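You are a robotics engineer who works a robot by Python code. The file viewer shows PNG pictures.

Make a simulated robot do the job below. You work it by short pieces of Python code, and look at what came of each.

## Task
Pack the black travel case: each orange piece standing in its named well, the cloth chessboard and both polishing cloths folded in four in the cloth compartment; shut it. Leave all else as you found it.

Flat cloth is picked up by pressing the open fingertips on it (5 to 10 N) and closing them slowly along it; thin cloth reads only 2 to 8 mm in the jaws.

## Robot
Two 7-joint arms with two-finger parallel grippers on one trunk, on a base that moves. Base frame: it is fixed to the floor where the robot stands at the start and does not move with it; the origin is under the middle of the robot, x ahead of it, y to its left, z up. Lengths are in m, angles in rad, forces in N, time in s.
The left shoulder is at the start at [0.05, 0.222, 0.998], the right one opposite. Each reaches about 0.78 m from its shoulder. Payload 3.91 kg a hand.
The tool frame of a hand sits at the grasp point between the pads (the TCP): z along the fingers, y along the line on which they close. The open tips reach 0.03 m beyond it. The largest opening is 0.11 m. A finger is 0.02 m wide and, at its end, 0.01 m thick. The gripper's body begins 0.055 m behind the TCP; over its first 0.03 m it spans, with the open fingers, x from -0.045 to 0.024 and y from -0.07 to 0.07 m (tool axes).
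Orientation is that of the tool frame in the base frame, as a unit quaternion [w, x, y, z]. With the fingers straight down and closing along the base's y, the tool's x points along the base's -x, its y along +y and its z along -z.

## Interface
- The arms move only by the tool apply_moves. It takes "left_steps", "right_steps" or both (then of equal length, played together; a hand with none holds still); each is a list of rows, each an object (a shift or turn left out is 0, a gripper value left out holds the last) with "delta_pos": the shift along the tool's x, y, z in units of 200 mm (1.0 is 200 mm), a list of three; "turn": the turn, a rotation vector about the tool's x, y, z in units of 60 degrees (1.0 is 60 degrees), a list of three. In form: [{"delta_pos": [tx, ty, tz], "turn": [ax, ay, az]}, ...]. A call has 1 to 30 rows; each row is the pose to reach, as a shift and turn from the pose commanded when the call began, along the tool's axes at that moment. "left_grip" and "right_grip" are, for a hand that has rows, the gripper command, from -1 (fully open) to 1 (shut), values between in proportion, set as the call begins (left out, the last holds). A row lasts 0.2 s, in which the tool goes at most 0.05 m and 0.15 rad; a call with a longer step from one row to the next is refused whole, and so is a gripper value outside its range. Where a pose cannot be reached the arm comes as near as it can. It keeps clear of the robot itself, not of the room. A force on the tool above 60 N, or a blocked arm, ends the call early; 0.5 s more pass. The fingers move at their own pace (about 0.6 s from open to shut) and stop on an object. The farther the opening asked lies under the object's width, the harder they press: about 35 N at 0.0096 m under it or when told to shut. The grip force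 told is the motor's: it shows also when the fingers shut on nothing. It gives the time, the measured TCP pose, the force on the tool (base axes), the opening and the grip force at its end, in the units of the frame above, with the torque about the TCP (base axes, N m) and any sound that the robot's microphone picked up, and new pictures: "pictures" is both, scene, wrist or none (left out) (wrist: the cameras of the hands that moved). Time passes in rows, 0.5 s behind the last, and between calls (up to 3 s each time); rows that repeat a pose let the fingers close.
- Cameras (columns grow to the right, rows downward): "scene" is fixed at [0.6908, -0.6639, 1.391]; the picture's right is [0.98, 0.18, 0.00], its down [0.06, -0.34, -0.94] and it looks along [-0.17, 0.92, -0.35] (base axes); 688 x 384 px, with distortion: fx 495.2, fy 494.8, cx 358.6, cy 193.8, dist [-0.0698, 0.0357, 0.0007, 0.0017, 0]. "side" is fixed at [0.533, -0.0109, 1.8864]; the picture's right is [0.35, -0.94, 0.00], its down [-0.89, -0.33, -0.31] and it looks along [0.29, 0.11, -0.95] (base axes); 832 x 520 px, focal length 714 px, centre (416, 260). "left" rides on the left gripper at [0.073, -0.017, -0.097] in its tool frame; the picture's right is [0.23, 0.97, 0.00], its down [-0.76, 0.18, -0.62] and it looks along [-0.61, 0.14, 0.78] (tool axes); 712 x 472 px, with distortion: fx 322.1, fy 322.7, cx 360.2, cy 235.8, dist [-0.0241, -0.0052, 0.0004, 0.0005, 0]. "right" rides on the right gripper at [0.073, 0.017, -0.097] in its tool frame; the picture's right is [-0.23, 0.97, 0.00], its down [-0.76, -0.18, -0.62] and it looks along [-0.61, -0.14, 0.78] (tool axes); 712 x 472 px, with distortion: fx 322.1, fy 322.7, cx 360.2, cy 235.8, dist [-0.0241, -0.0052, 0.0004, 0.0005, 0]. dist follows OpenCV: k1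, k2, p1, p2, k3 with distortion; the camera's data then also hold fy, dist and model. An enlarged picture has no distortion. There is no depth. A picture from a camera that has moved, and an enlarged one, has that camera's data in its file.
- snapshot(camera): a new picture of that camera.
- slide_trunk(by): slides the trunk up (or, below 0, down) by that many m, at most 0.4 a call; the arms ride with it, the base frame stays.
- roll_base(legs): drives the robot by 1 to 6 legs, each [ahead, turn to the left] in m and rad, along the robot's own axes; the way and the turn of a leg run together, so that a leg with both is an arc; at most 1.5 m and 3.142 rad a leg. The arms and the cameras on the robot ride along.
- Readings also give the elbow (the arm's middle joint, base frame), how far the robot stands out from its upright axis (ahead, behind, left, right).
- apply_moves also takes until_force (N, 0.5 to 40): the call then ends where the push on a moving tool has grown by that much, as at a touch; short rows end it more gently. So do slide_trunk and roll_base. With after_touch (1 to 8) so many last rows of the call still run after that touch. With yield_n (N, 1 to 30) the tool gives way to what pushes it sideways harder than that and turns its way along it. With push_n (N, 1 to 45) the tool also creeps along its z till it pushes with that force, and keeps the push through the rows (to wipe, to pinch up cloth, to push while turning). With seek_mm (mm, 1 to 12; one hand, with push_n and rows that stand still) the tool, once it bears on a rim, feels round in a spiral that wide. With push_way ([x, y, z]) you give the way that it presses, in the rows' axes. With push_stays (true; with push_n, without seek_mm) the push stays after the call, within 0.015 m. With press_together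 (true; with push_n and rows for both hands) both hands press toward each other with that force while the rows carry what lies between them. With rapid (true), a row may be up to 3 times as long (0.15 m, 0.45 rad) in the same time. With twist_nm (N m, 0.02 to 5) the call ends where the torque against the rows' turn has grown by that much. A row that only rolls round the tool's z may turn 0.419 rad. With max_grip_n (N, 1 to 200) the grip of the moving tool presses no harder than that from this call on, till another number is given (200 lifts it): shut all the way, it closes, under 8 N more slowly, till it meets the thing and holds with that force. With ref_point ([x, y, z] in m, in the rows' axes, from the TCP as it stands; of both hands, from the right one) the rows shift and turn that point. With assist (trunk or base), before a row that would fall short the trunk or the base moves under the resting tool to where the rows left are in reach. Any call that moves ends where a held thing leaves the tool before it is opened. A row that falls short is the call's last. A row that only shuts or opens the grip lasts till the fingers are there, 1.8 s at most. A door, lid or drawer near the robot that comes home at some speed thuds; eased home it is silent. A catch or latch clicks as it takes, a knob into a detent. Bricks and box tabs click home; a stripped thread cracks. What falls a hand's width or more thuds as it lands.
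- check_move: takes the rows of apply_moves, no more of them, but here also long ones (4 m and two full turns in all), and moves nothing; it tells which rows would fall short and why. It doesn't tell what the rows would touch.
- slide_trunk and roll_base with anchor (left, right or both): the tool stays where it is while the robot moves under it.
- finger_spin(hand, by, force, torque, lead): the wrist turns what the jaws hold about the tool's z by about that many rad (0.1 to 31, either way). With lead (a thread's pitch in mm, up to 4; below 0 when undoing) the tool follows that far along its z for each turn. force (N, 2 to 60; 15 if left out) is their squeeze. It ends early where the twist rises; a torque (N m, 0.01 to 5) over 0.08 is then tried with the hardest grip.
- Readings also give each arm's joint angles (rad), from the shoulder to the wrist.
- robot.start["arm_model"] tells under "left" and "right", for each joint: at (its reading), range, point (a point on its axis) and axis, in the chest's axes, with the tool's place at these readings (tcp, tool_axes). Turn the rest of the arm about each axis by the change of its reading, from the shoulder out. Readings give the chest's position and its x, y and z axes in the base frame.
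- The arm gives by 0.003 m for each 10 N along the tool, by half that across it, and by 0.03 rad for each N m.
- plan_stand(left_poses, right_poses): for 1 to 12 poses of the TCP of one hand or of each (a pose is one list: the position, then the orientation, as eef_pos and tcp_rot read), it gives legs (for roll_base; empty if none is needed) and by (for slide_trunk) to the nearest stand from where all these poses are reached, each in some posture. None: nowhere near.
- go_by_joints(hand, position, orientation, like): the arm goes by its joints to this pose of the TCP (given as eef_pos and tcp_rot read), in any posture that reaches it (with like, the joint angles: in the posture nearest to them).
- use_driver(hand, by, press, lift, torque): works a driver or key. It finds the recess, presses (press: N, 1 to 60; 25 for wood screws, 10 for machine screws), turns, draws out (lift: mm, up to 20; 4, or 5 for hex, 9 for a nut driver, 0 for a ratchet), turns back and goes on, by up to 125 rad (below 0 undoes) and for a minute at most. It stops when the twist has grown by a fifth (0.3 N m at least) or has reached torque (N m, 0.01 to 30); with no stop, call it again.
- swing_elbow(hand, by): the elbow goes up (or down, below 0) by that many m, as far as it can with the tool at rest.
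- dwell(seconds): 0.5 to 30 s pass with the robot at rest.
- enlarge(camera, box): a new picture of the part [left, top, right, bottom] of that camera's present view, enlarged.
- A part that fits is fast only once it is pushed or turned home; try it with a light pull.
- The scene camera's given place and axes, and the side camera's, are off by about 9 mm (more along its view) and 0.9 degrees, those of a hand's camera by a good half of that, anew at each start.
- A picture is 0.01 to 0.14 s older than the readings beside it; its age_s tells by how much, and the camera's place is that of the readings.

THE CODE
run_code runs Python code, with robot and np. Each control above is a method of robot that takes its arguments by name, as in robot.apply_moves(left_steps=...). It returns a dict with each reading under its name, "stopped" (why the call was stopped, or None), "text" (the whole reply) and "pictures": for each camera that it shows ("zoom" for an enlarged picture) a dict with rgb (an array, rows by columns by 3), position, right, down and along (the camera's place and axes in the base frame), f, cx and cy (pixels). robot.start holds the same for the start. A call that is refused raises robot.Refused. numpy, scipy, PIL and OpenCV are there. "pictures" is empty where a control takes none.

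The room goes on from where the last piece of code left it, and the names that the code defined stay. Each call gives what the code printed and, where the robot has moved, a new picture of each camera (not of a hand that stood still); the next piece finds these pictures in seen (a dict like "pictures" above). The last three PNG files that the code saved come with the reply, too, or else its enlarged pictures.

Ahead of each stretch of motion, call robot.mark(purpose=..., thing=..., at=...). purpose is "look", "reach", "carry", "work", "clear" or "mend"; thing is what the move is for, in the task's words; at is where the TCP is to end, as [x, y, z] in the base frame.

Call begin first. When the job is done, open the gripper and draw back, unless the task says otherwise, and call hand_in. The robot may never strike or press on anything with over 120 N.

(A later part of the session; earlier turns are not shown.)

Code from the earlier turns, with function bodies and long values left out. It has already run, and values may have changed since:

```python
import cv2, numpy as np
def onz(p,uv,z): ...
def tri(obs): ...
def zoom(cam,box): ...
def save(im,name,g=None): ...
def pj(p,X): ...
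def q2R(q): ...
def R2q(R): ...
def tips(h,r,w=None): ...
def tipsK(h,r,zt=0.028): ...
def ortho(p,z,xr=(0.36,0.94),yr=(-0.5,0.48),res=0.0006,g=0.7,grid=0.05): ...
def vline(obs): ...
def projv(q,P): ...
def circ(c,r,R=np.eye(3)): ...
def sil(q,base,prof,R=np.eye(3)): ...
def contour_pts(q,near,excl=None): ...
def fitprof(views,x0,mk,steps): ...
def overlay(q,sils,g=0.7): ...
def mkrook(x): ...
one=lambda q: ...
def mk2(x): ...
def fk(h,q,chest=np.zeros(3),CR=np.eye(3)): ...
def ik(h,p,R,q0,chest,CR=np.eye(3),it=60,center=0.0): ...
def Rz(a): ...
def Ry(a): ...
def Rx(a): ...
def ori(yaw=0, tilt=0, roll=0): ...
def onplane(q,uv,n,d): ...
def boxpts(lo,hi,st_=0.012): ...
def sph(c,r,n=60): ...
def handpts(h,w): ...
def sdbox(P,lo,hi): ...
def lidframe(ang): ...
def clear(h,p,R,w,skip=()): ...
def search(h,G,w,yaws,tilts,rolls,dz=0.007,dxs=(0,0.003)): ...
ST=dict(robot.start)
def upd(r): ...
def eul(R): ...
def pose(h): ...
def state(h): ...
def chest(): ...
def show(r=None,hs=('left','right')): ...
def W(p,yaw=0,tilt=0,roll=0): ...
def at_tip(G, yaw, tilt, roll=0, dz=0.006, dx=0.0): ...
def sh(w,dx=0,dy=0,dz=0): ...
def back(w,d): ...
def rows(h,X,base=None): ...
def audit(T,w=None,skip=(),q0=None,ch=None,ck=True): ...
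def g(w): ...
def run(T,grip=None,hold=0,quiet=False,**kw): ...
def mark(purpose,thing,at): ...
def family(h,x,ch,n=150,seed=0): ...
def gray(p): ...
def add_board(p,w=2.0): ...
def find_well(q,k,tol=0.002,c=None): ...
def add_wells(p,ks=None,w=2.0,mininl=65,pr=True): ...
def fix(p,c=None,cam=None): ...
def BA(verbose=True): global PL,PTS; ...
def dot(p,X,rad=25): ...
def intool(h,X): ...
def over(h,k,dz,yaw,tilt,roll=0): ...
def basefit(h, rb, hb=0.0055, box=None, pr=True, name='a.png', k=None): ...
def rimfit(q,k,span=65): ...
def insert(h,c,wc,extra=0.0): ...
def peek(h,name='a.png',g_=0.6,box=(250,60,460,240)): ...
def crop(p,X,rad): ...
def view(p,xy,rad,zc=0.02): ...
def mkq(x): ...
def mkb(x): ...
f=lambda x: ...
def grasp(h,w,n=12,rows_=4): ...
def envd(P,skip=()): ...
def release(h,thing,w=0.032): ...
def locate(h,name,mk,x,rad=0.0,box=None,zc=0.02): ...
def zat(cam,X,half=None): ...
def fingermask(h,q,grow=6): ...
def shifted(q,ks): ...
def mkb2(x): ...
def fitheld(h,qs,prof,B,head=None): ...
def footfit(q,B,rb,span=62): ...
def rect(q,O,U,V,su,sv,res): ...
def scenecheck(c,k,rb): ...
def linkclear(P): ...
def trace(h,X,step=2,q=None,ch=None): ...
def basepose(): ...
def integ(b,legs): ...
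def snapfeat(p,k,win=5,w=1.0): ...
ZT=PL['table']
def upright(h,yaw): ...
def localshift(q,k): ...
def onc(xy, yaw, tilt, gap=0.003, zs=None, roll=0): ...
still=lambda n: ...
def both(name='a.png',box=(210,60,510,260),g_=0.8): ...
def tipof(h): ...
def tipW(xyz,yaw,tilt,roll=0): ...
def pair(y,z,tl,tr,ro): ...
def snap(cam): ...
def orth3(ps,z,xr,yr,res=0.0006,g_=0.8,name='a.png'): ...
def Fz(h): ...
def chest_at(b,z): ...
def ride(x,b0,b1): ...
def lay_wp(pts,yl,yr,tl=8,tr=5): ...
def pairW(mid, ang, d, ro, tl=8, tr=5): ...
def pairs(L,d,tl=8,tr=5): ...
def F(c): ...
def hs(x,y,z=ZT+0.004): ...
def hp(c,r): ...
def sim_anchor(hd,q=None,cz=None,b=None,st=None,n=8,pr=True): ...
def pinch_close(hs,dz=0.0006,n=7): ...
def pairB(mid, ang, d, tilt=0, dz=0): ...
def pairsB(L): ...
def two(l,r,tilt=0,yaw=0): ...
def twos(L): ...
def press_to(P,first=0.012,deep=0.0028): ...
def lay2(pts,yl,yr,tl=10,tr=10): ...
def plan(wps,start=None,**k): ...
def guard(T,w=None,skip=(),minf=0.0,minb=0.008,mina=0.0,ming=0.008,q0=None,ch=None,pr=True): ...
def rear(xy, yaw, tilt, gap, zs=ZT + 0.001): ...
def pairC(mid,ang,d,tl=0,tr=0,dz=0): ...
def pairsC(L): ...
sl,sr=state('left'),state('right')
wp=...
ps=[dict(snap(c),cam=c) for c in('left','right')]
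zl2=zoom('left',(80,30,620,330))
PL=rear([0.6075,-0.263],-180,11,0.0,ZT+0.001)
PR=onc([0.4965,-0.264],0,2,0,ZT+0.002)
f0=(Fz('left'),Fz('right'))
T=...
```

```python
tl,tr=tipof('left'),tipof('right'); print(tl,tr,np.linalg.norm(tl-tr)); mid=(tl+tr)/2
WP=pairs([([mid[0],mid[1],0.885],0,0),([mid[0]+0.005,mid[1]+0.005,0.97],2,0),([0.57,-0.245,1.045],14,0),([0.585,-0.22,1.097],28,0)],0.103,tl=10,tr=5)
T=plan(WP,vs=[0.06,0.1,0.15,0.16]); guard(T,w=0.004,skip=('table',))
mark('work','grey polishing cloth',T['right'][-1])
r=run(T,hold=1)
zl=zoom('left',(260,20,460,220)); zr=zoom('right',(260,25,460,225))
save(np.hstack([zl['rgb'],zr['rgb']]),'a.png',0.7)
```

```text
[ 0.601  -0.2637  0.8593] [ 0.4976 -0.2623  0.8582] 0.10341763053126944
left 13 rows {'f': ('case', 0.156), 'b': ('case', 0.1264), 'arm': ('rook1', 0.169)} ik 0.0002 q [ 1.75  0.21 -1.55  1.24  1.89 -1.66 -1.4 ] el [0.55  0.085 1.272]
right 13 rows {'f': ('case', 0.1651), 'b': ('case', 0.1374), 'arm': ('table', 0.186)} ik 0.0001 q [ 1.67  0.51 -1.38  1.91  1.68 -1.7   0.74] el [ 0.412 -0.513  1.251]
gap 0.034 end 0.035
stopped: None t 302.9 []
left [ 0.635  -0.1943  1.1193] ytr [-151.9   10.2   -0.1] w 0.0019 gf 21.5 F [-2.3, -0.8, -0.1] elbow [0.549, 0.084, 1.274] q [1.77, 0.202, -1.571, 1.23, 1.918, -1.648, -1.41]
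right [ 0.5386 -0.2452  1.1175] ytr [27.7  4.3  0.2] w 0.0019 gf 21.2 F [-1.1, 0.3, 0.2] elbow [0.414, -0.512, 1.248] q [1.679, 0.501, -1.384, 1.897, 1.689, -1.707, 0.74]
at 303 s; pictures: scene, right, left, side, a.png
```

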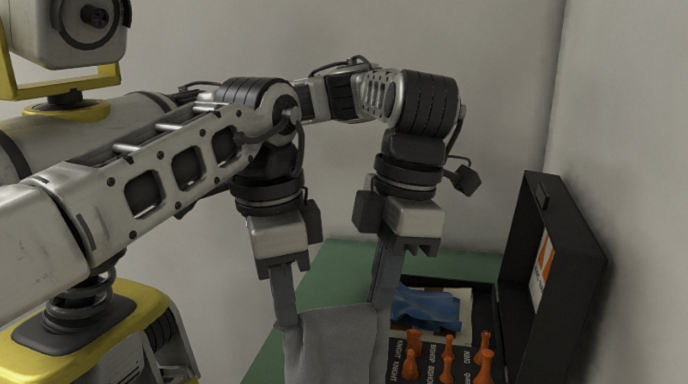

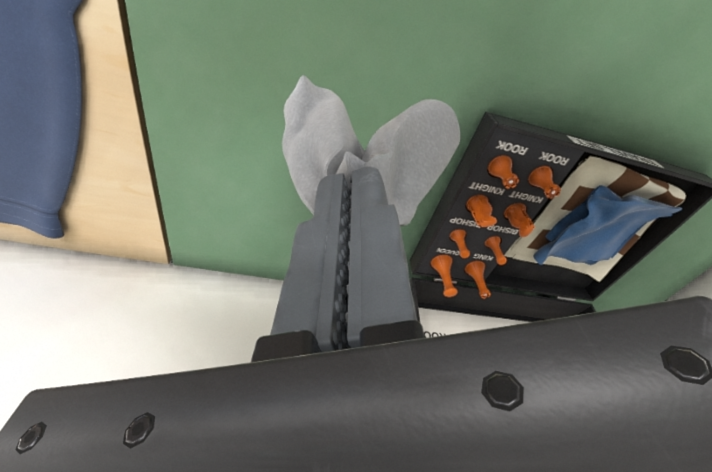

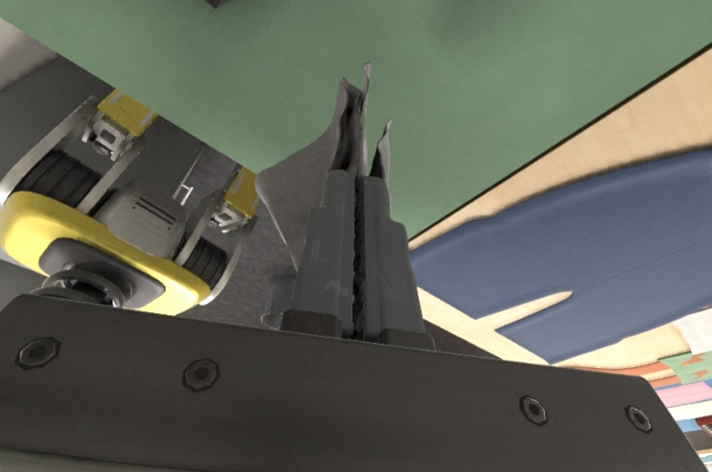

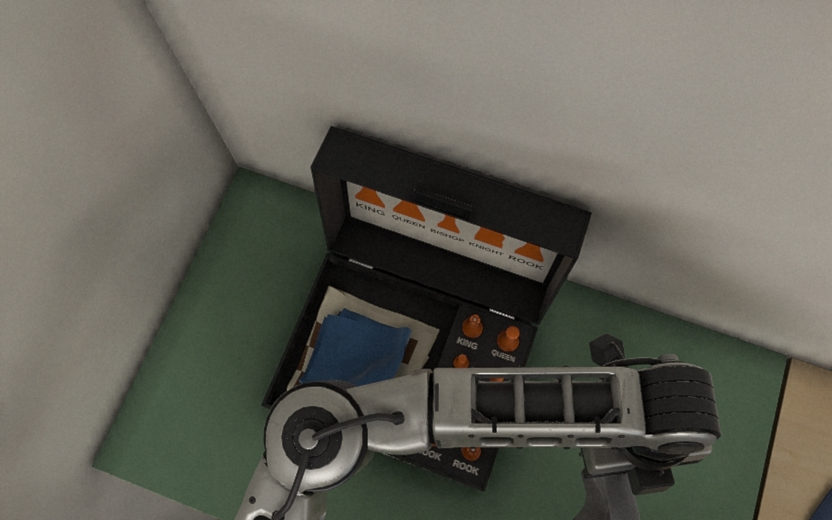

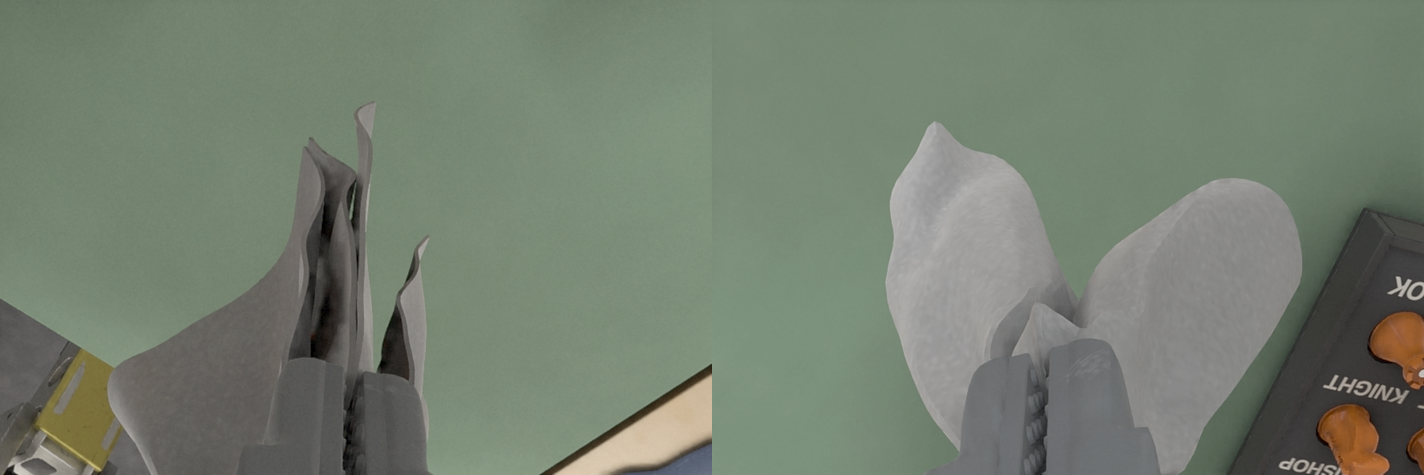

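```python
b0=basepose(); b1=np.r_[b0[:2],0.44]; st={h:ride(state(h),b0,b1) for h in('left','right')}
ym=0.130
WA=pairs([([0.665,0.08,1.092],78,8),([0.735,0.122,1.06],88,22),([0.768,ym,1.015],90,30)],0.103,tl=10,tr=6)
guard(plan(WA,v=0.16,start=st),w=0.004,skip=('table',),ch=chest_at(b1,chest()[0][2]))
mark('carry','grey polishing cloth',WA['right'][-1])
r=upd(robot.roll_base(legs=[[0,b1[2]-b0[2]]])); print(r['stopped'],basepose())
T=plan(WA,v=0.16); guard(T,w=0.004,skip=('table',)); r=run(T)
z=zoom('scene',(380,200,560,350)); z['cam']='scene'; save(z['rgb'],'a.png',0.7)
```

```text
left 10 rows {'f': ('lid', 0.042), 'b': ('lid', 0.0429), 'arm': ('leftwall', 0.103)} ik 0.0002 q [ 1.55  0.14 -1.61  0.79  1.67 -0.99 -1.44] el [0.377 0.258 1.209]
right 10 rows {'f': ('lid', 0.0505), 'b': ('lid', 0.0443), 'arm': ('lid', 0.14)} ik 0.0 q [ 1.58  0.29 -1.64  1.26  1.09 -1.34 -0.11] el [ 0.597 -0.225  1.217]
gap 0.034 end 0.036
None [ 0.1664 -0.1102  0.4378]
left 10 rows {'f': ('lid', 0.042), 'b': ('lid', 0.0429), 'arm': ('leftwall', 0.103)} ik 0.0002 q [ 1.56  0.14 -1.62  0.79  1.68 -0.98 -1.43] el [0.377 0.259 1.211]
right 10 rows {'f': ('lid', 0.0505), 'b': ('lid', 0.0443), 'arm': ('lid', 0.14)} ik 0.0 q [ 1.58  0.28 -1.64  1.26  1.09 -1.33 -0.11] el [ 0.597 -0.225  1.217]
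gap 0.034 end 0.036
stopped: None t 308.4 []
left [0.7563 0.1861 1.0351] ytr [-89.9   9.9  29.9] w 0.0018 gf 21.4 F [-2.1, -0.6, 1.8] elbow [0.377, 0.259, 1.208] q [1.55, 0.143, -1.6, 0.789, 1.658, -0.99, -1.433]
right [0.7559 0.0764 1.0353] ytr [ 90.3   5.8 -29.9] w 0.0019 gf 21.2 F [-2.0, -0.6, 2.1] elbow [0.597, -0.224, 1.216] q [1.58, 0.281, -1.641, 1.255, 1.093, -1.335, -0.113]
at 308 s; pictures: scene, right, left, side, a.png
```

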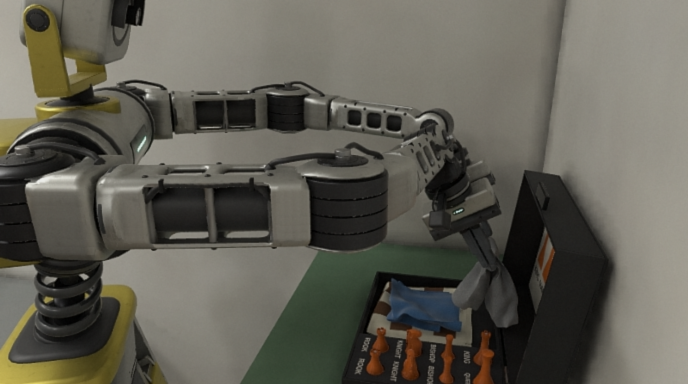

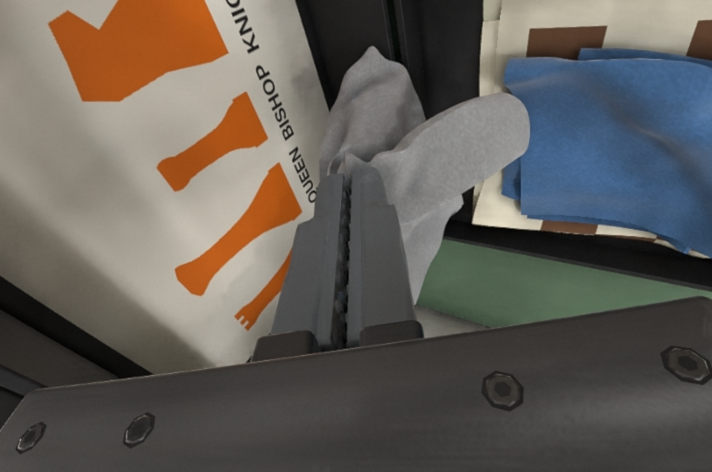

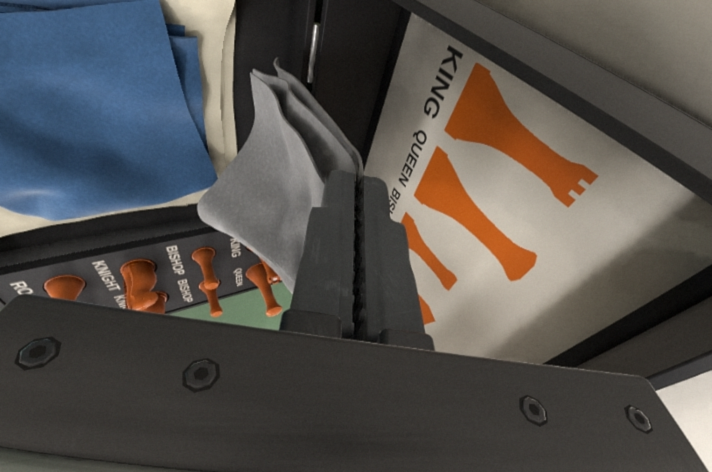

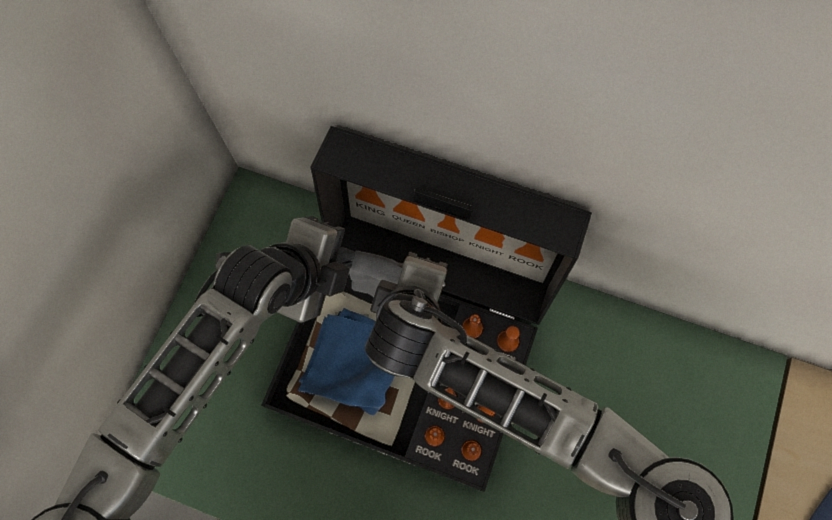

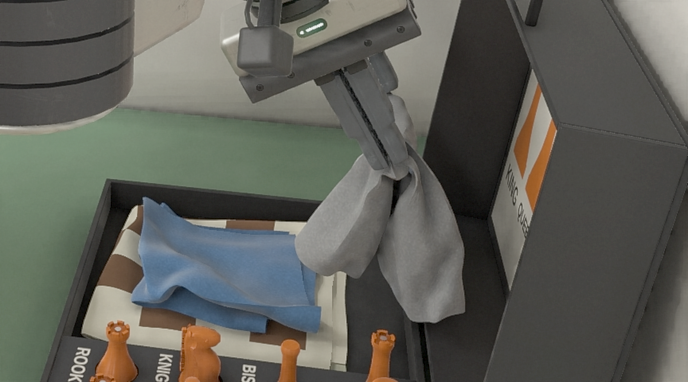

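```python
zf=fix(z); L,Rr=F('left'),F('right')
print('near crease',tri([(zf,(297,250)),(Rr,(529,125)),(L,(198,208))]))
print('near crease low',tri([(zf,(325,274)),(Rr,(505,95))]))
print('far crease',tri([(zf,(464,312)),(Rr,(372,46))]))
print('near open',tri([(L,(252,69)),(Rr,(463,193))]))
```

```text
near crease (array([0.7174, 0.0987, 0.9212]), [0.0012, 0.0017, 0.0017])
near crease low (array([0.7349, 0.0848, 0.9144]), [0.0024, 0.0024])
far crease (array([0.8185, 0.0594, 0.9089]), [0.0089, 0.0089])
near open (array([0.7625, 0.176 , 0.887 ]), [0.0006, 0.0006])
at 308 s; pictures: none, as the robot has not moved
```

```python
T=plan(pairs([([0.766,ym,0.986],90,31),([0.753,ym,0.964],90,32),([0.72,ym,0.954],90,33),([0.683,ym,0.94],90,33)],0.103,tl=9,tr=7),v=0.08)
guard(T,w=0.004,skip=('table',)); mark('carry','grey polishing cloth',T['right'][-1]); r=run(T)
z=zoom('scene',(360,220,540,370)); save(z['rgb'],'a.png',0.7)
```

```text
left 9 rows {'f': ('lid', 0.0419), 'b': ('lid', 0.0427), 'arm': ('leftwall', 0.037)} ik 0.0 q [ 1.49  0.47 -1.77  1.41  1.35 -0.75 -1.01] el [0.315 0.334 1.188]
right 9 rows {'f': ('case', 0.0461), 'b': ('lid', 0.0438), 'arm': ('lid', 0.134)} ik 0.0002 q [ 1.46  0.29 -1.75  1.57  0.86 -1.37  0.26] el [ 0.596 -0.228  1.18 ]
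gap 0.036 end 0.036
stopped: None t 310.9 []
left [0.6693 0.1847 0.961 ] ytr [-89.7   9.3  32.7] w 0.0018 gf 21.4 F [-0.1, -1.2, 2.6] elbow [0.316, 0.334, 1.193] q [1.508, 0.468, -1.798, 1.41, 1.372, -0.738, -1.002]
right [0.6702 0.0752 0.9599] ytr [ 89.6   7.3 -33. ] w 0.0019 gf 21.0 F [-1.2, 1.6, 3.4] elbow [0.596, -0.228, 1.181] q [1.464, 0.291, -1.754, 1.574, 0.866, -1.367, 0.269]
at 311 s; pictures: scene, right, left, side, a.png
```

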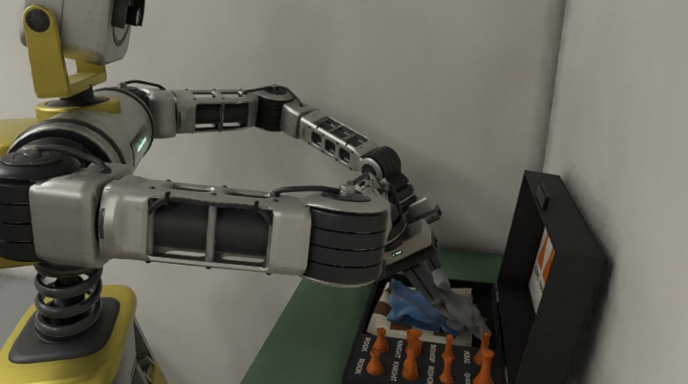

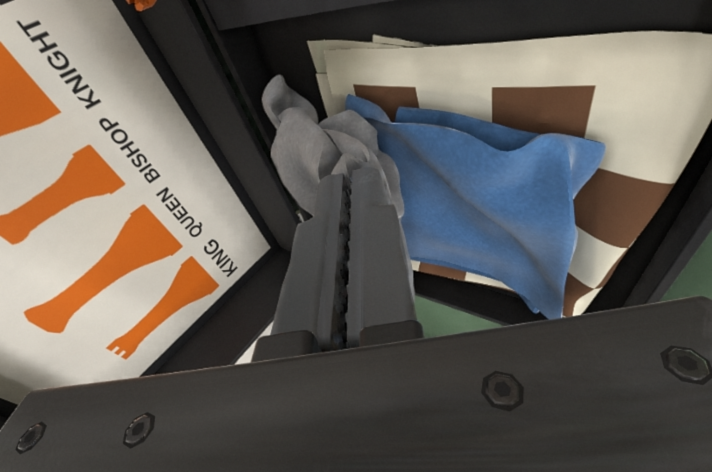

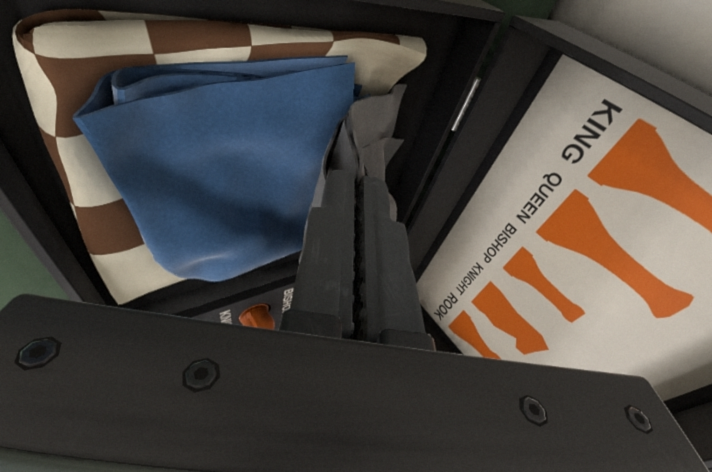

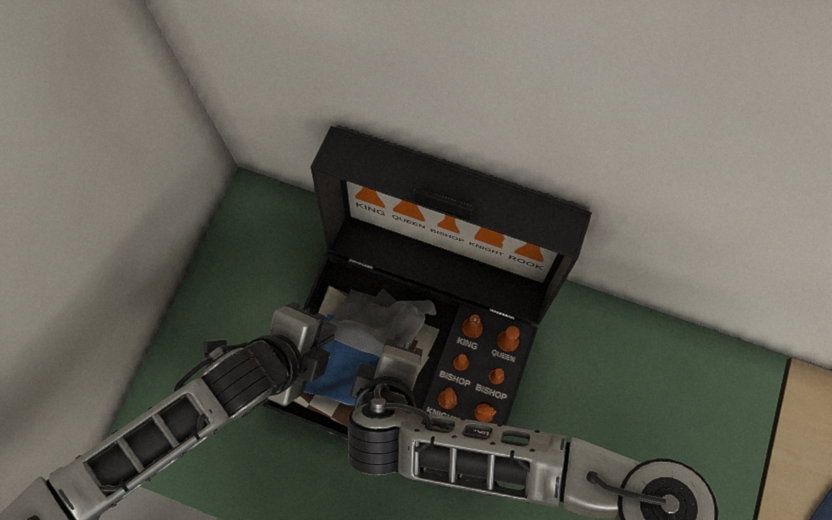

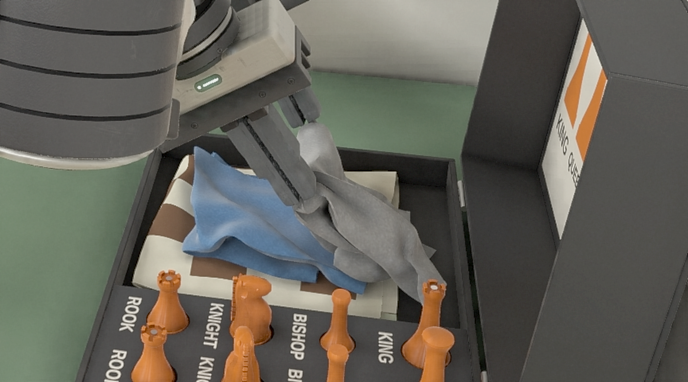

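```python
za=zoom('scene',(405,255,500,345)); save(za['rgb'],'a.png',0.7)
zl=zoom('left',(280,60,460,240)); zr=zoom('right',(240,55,430,245)); save(np.hstack([zl['rgb'],zr['rgb']]),'b.png',0.6)
zs=zoom('side',(270,260,470,440)); save(zs['rgb'],'c.png',0.6)
```

```text
at 311 s; pictures: a.png, b.png, c.png
```

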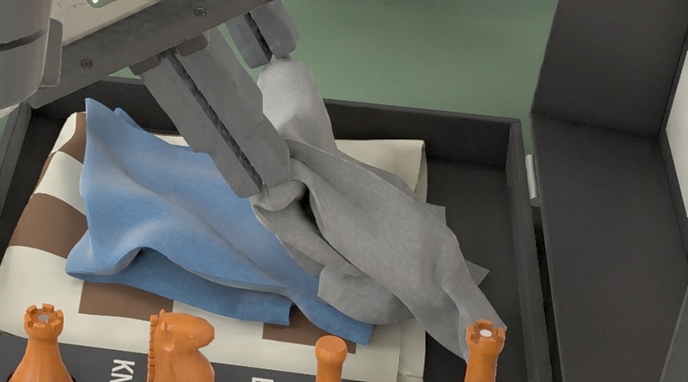

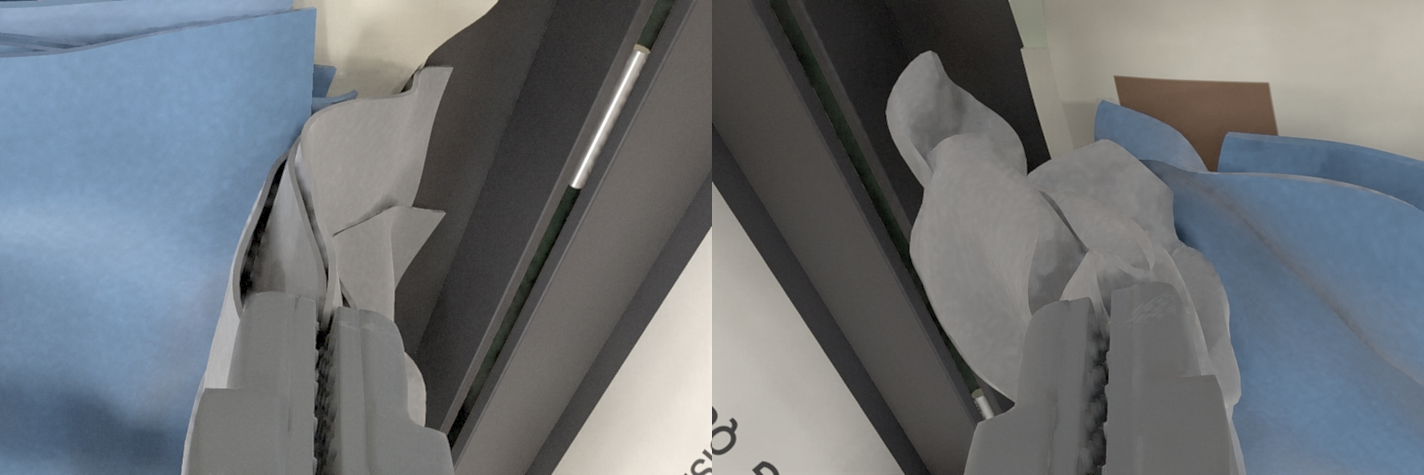

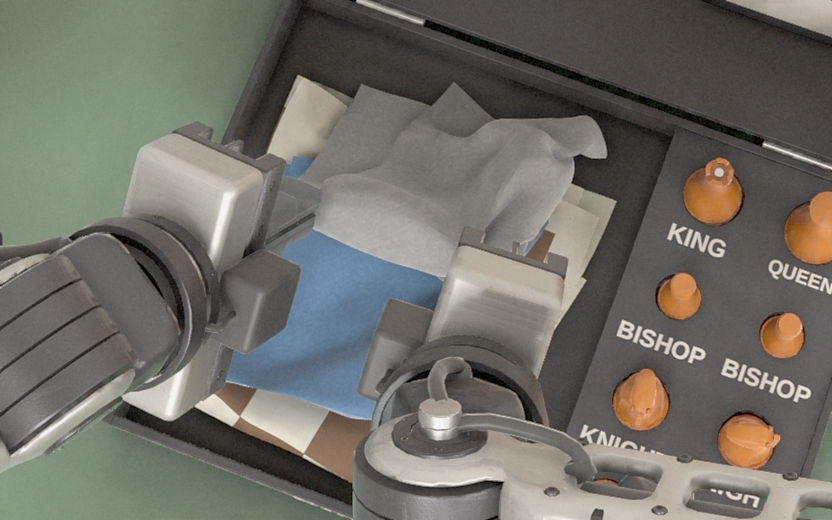

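```python
T=plan(pairs([([0.656,ym,0.918],90,33),([0.634,ym,0.897],90,32)],0.104,tl=7,tr=8),v=0.07)
guard(T,w=0.016,skip=('table',)); mark('carry','grey polishing cloth',T['right'][-1]); r=run(T)
za=zoom('scene',(385,255,500,345)); save(za['rgb'],'b.png',0.7)
TC=plan(pairs([([0.620,ym,0.905],90,31),([0.605,ym,0.928],90,25),([0.602,ym,0.975],90,13),([0.605,ym,1.01],90,6)],0.106,tl=6,tr=8),v=0.15,vs=[0.06,0.07,0.15,0.18])
guard(TC,w=0.016,skip=('table',))
mark('clear','grey polishing cloth',TC['left'][-1])
r=run({h:np.array([state(h)]) for h in('left','right')},grip={'left':0.016,'right':0.016},max_grip_n=200,quiet=True)
r=run(TC)
za=zoom('scene',(370,255,500,350)); save(za['rgb'],'a.png',0.7)
zb=zoom('right',(120,30,420,250)); zc_=zoom('left',(290,30,590,250)); save(np.hstack([zb['rgb'],zc_['rgb']]),'c.png',0.7)
```

```text
left 5 rows {'f': ('case', 0.0276), 'b': ('case', 0.0514), 'arm': ('leftwall', 0.02)} ik 0.0002 q [ 1.46  0.56 -1.88  1.6   1.13 -0.71 -0.78] el [0.293 0.351 1.181]
right 5 rows {'f': ('case', 0.0275), 'b': ('case', 0.0508), 'arm': ('rook2', 0.14)} ik 0.0001 q [ 1.38  0.26 -1.81  1.66  0.77 -1.38  0.41] el [ 0.59  -0.221  1.155]
gap 0.036 end 0.036
stopped: None t 312.6 []
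left [0.6222 0.1855 0.9158] ytr [-90.2   6.9  32.3] w 0.0018 gf 21.0 F [-1.0, -0.8, 2.0] elbow [0.292, 0.351, 1.177] q [1.445, 0.562, -1.861, 1.593, 1.114, -0.709, -0.782]
right [0.621  0.0756 0.9174] ytr [ 90.1   7.8 -32. ] w 0.0019 gf 20.9 F [0.1, 0.6, 1.1] elbow [0.589, -0.22, 1.153] q [1.374, 0.257, -1.796, 1.656, 0.768, -1.393, 0.405]
left 8 rows {'f': ('case', 0.0255), 'b': ('case', 0.0587), 'arm': ('leftwall', 0.011)} ik 0.0001 q [ 1.71  0.43 -1.76  1.4   1.76 -1.32 -1.08] el [0.322 0.326 1.25 ]
right 8 rows {'f': ('case', 0.0257), 'b': ('case', 0.0586), 'arm': ('rook2', 0.147)} ik 0.0001 q [ 1.51  0.34 -1.48  1.6   1.4  -1.52  0.12] el [ 0.6  -0.24  1.2 ]
gap 0.036 end 0.036
stopped: None t 315.9 []
left [0.6023 0.1853 1.034 ] ytr [-89.8   6.3   6. ] w 0.0158 gf 0.2 F [-2.5, 0.5, 1.4] elbow [0.322, 0.327, 1.25] q [1.709, 0.436, -1.765, 1.396, 1.765, -1.314, -1.08]
right [0.6022 0.0734 1.0331] ytr [90.1  8.  -6.3] w 0.0159 gf 0.1 F [-0.4, 0.4, 0.7] elbow [0.6, -0.241, 1.201] q [1.513, 0.337, -1.484, 1.606, 1.393, -1.515, 0.122]
at 316 s; pictures: scene, right, left, side, b.png, a.png, c.png
```

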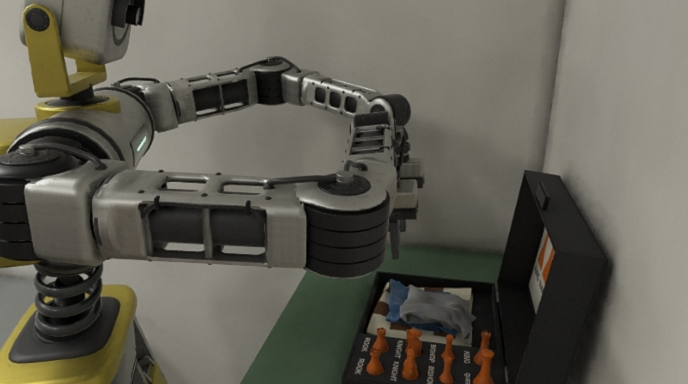

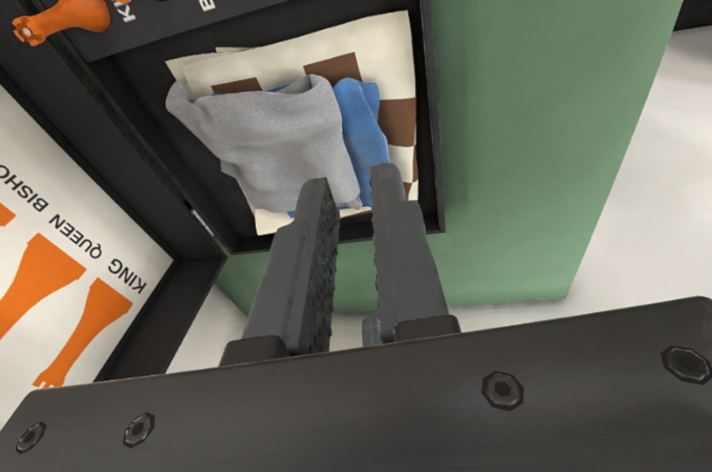

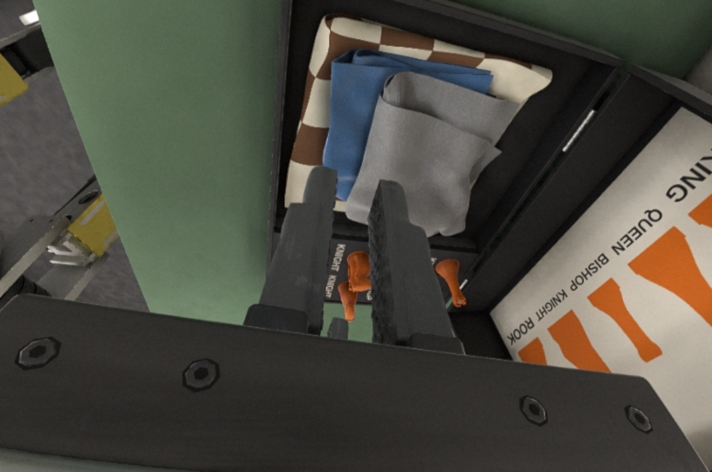

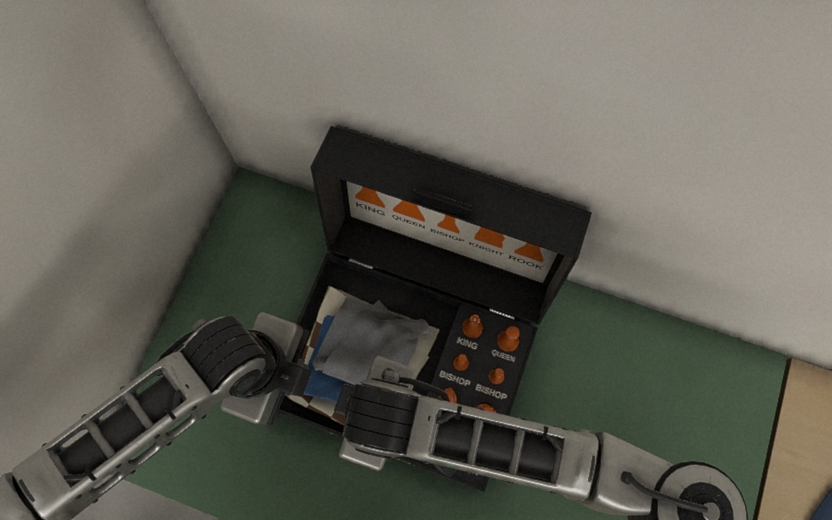

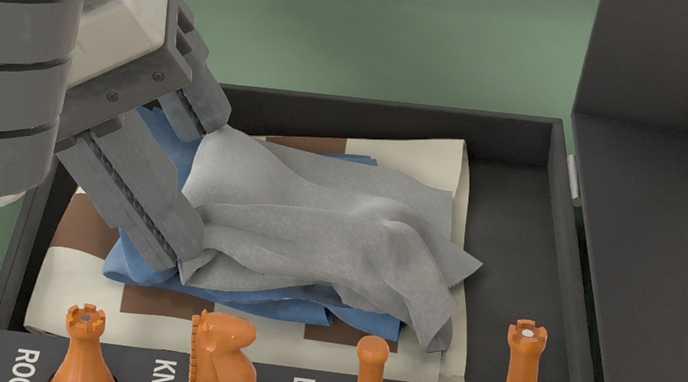

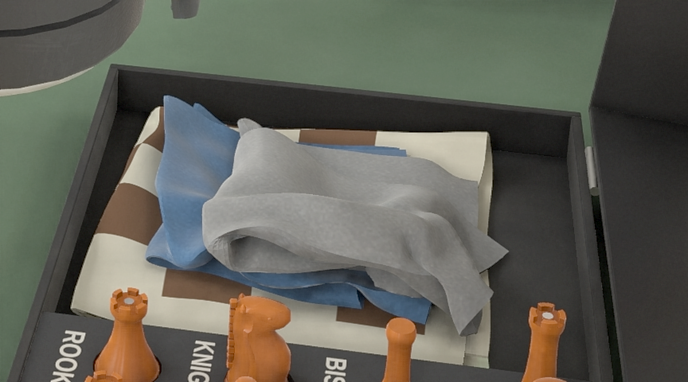

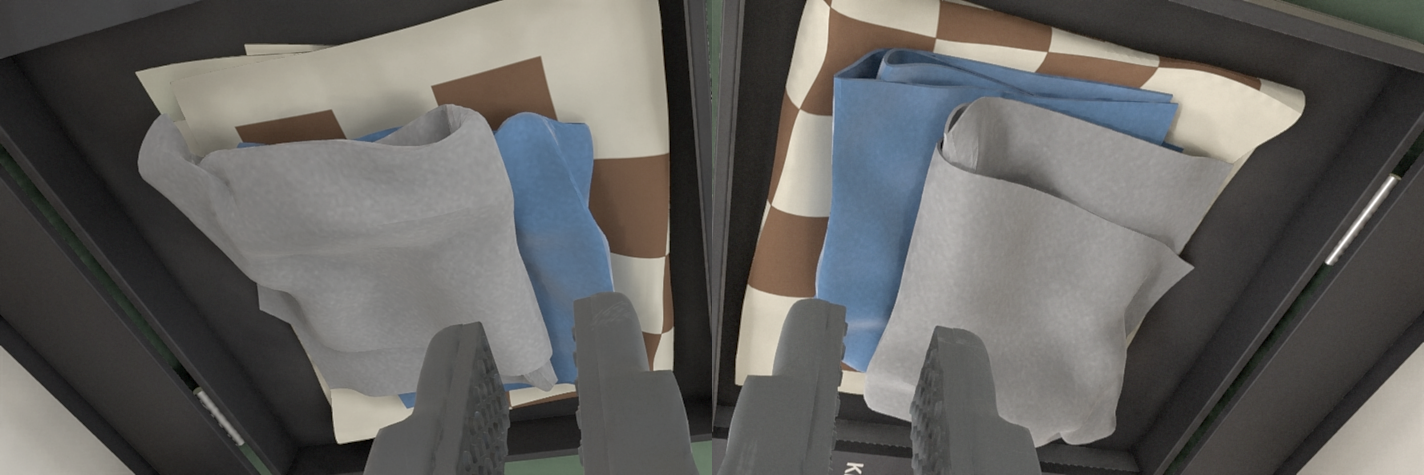

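```python
za['cam']='scene'; zb['cam']='right'; zc_['cam']='left'; A,B,C=fix(za),fix(zb),fix(zc_)
zs=zoom('side',(280,275,450,415)); zs['cam']='side'; S=fix(zs); save(zs['rgb'],'a.png',0.65)
print('top corner',tri([(A,(509,251)),(C,(1193-712,267)),(B,(259,285))]))
print('2nd corner',tri([(A,(478,181)),(C,(1240-712,165))]))
print('far crease tip',tri([(A,(463,336)),(B,(160,115))]))
print('fold apex left',tri([(A,(243,119)),(B,(551,388))]),tri([(A,(243,119)),(C,(985-712,98))]))
print('top edge at fold',tri([(A,(243,135)),(C,(938-712,148))]))
print('fold right',tri([(A,(212,250)),(B,(447,105))]))
print('blue tip',tri([(A,(165,96)),(C,(835-712,75))]))
z2=zoom('left',(350,55,540,180)); z2['cam']='left'; save(z2['rgb'],'b.png',0.55)
z3=zoom('right',(150,55,370,200)); z3['cam']='right'; save(z3['rgb'],'c.png',0.9)
```

```text
top corner (array([0.7658, 0.1402, 0.858 ]), [0.0041, 0.002, 0.0051])
2nd corner (array([0.7525, 0.1901, 0.8676]), [0.0005, 0.0005])
far crease tip (array([0.7443, 0.0553, 0.876 ]), [0.0013, 0.0013])
fold apex left (array([0.6377, 0.1878, 0.8899]), [0.0012, 0.0012]) (array([0.64  , 0.1972, 0.8847]), [0.004, 0.004])
top edge at fold (array([0.6358, 0.1797, 0.8843]), [0.0021, 0.0021])
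fold right (array([0.6378, 0.0647, 0.8979]), [0.0031, 0.0031])
blue tip (array([0.5962, 0.1968, 0.8919]), [0.0006, 0.0006])
at 316 s; pictures: a.png, b.png, c.png
```

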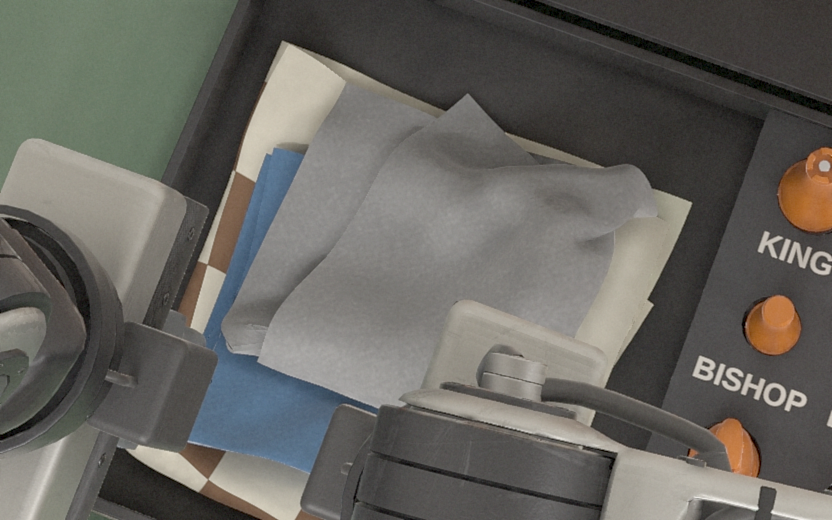

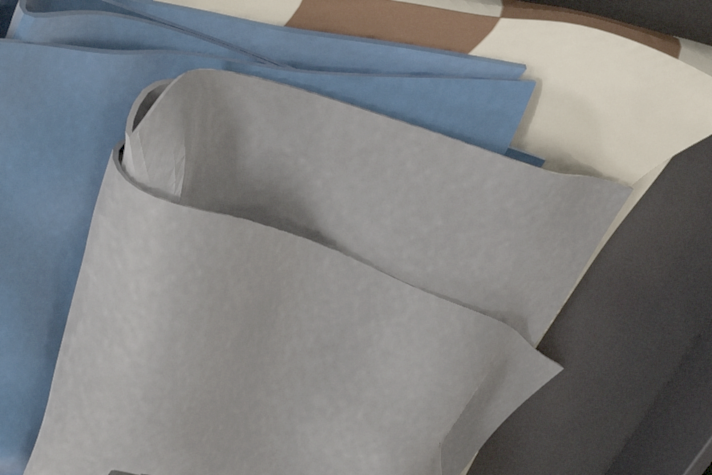

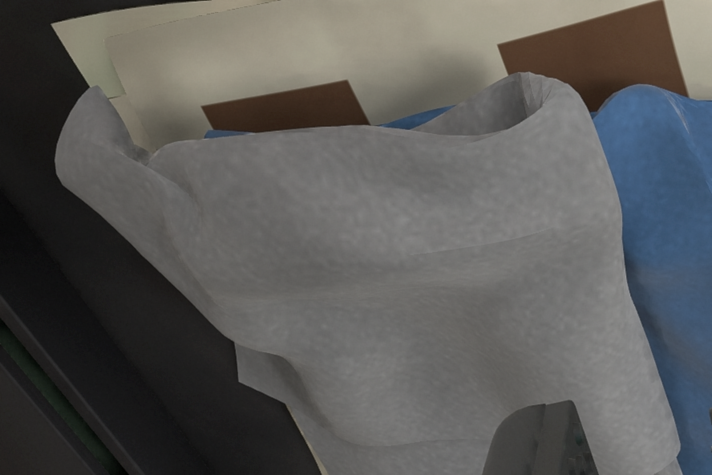

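```python
for uv in [(468,94),(438,117),(400,145),(360,205),(310,270),(262,358),(500,130),(535,163)]: print(uv,onz(S,uv,0.868).round(4),onz(S,uv,0.885).round(4))
K=rear([0.737,0.1265],4,26,0.0,0.863)
wp={'left':[W([0.615,0.19,1.03],-65,10,6),W([0.665,0.165,0.985],-15,22,2),sh(K,dx=-0.01,dz=0.05),sh(K,dx=-0.003,dz=0.034)],
    'right':[W([0.605,0.01,1.06],78,12,-5),W([0.62,-0.05,1.10],50,28,-2),W([0.635,-0.075,1.13],30,42,0),W([0.64,-0.08,1.135],27,45,0)]}
T=plan(wp,v=0.2); guard(T,w=0.027)
zt=zoom('scene',(505,160,585,225)); zt['cam']='scene'; zt2=zoom('side',(390,165,500,225)); zt2['cam']='side'
save(zt['rgb'],'a.png',0.45); save(zt2['rgb'],'b.png',0.4)
```

```text
(468, 94) [0.7641 0.1429 0.868 ] [0.7602 0.1403 0.885 ]
(438, 117) [0.7511 0.1506 0.868 ] [0.7474 0.1479 0.885 ]
(400, 145) [0.7352 0.1606 0.868 ] [0.7318 0.1577 0.885 ]
(360, 205) [0.7072 0.1663 0.868 ] [0.7042 0.1634 0.885 ]
(310, 270) [0.6763 0.1749 0.868 ] [0.6739 0.1718 0.885 ]
(262, 358) [0.638  0.1792 0.868 ] [0.6362 0.176  0.885 ]
(500, 130) [0.7547 0.1255 0.868 ] [0.751  0.1232 0.885 ]
(535, 163) [0.747  0.1077 0.868 ] [0.7434 0.1057 0.885 ]
left 16 rows {'f': ('case', 0.0423), 'b': ('lid', 0.0708), 'arm': ('leftwall', 0.043)} ik 0.0002 q [ 1.5   0.02 -1.92  0.94  1.42 -0.87  0.69] el [0.391 0.226 1.187]
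right 16 rows {'f': ('kn1', 0.1025), 'b': ('lid', 0.1644), 'arm': ('lid', 0.21)} ik 0.0001 q [ 1.55  0.95 -1.32  2.34  0.96 -1.55  1.3 ] el [ 0.575 -0.419  1.216]
gap 0.044 end 0.123
at 316 s; pictures: scene, side, a.png, b.png
```

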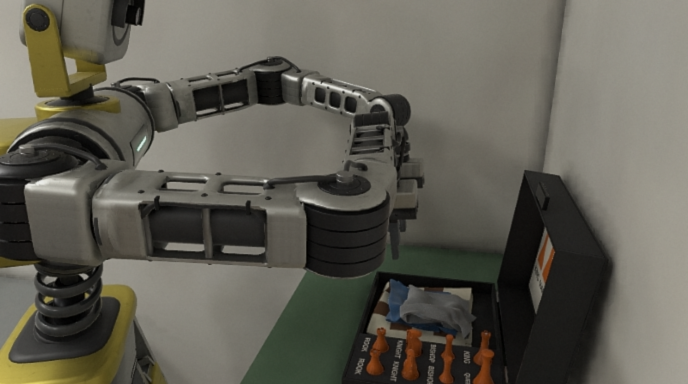

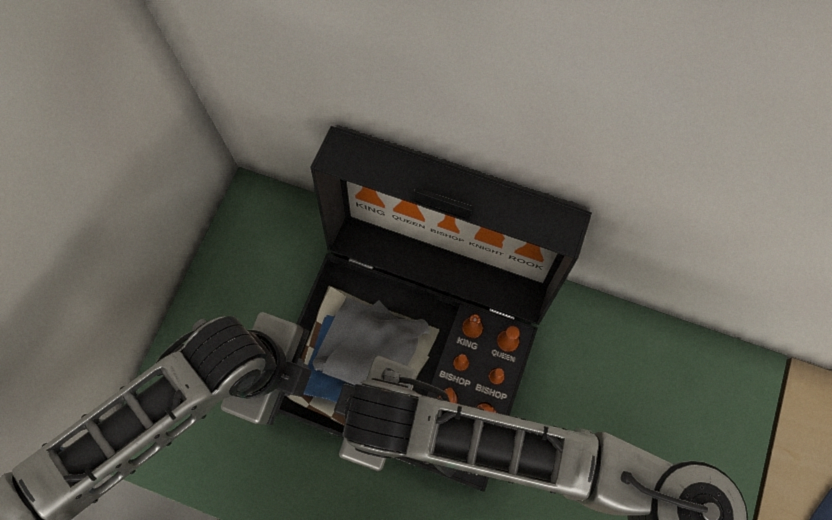

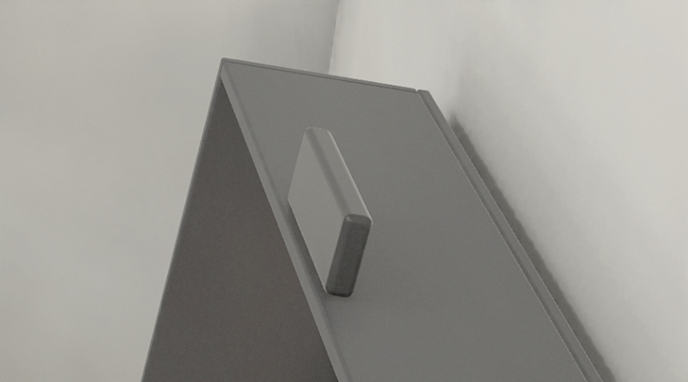

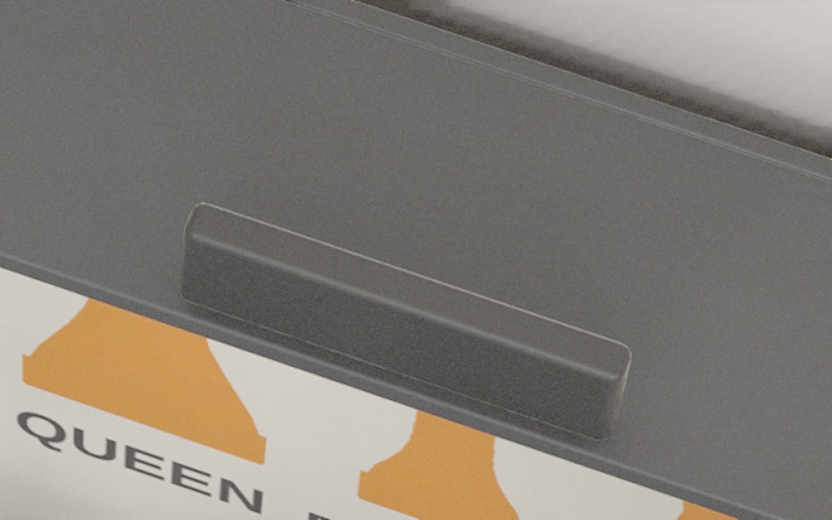

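```python
K=rear([0.738,0.131],2,26,0.0,0.863)
wp={'left':[W([0.615,0.19,1.03],-65,10,6),W([0.665,0.168,0.985],-15,22,2),sh(K,dx=-0.008,dz=0.045),sh(K,dx=-0.002,dz=0.018),sh(K,dz=0.005)],
    'right':[W([0.612,0.01,1.065],78,12,-5),W([0.65,-0.045,1.12],50,28,-2),W([0.69,-0.06,1.165],25,44,0),W([0.70,-0.06,1.175],20,48,0),W([0.702,-0.06,1.177],19,49,0)]}
T=plan(wp,vs=[0.2,0.2,0.2,0.1,0.05]); guard(T,w=0.027)
mark('mend','grey polishing cloth',K)
r=run(T,grip={'left':0.027,'right':0.03},max_grip_n=200)
peek('left',box=(200,60,520,300))
za=zoom('scene',(400,260,510,345)); save(za['rgb'],'b.png',0.7)
```

```text
left 18 rows {'f': ('case', 0.0133), 'b': ('case', 0.056), 'arm': ('leftwall', 0.043)} ik 0.0001 q [ 1.43 -0.01 -1.92  0.84  1.44 -0.82  0.58] el [0.392 0.218 1.166]
right 18 rows {'f': ('lid', 0.1025), 'b': ('lid', 0.1479), 'arm': ('lid', 0.21)} ik 0.0001 q [ 1.63  0.83 -1.33  2.08  0.91 -1.58  1.28] el [ 0.588 -0.386  1.233]
gap 0.044 end 0.143
stopped: None t 320.0 []
left [0.7318 0.131  0.8989] ytr [ 1.9 26.1  0.4] w 0.0268 gf 0.3 F [-1.6, -1.0, 3.3] elbow [0.392, 0.218, 1.166] q [1.417, -0.007, -1.904, 0.836, 1.414, -0.826, 0.583]
right [ 0.7025 -0.0613  1.176 ] ytr [19.  48.6  0.1] w 0.0298 gf 0.0 F [-0.2, 0.4, 2.4] elbow [0.588, -0.388, 1.232] q [1.616, 0.836, -1.321, 2.086, 0.911, -1.58, 1.274]
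at 320 s; pictures: scene, right, left, side, a.png, b.png
```

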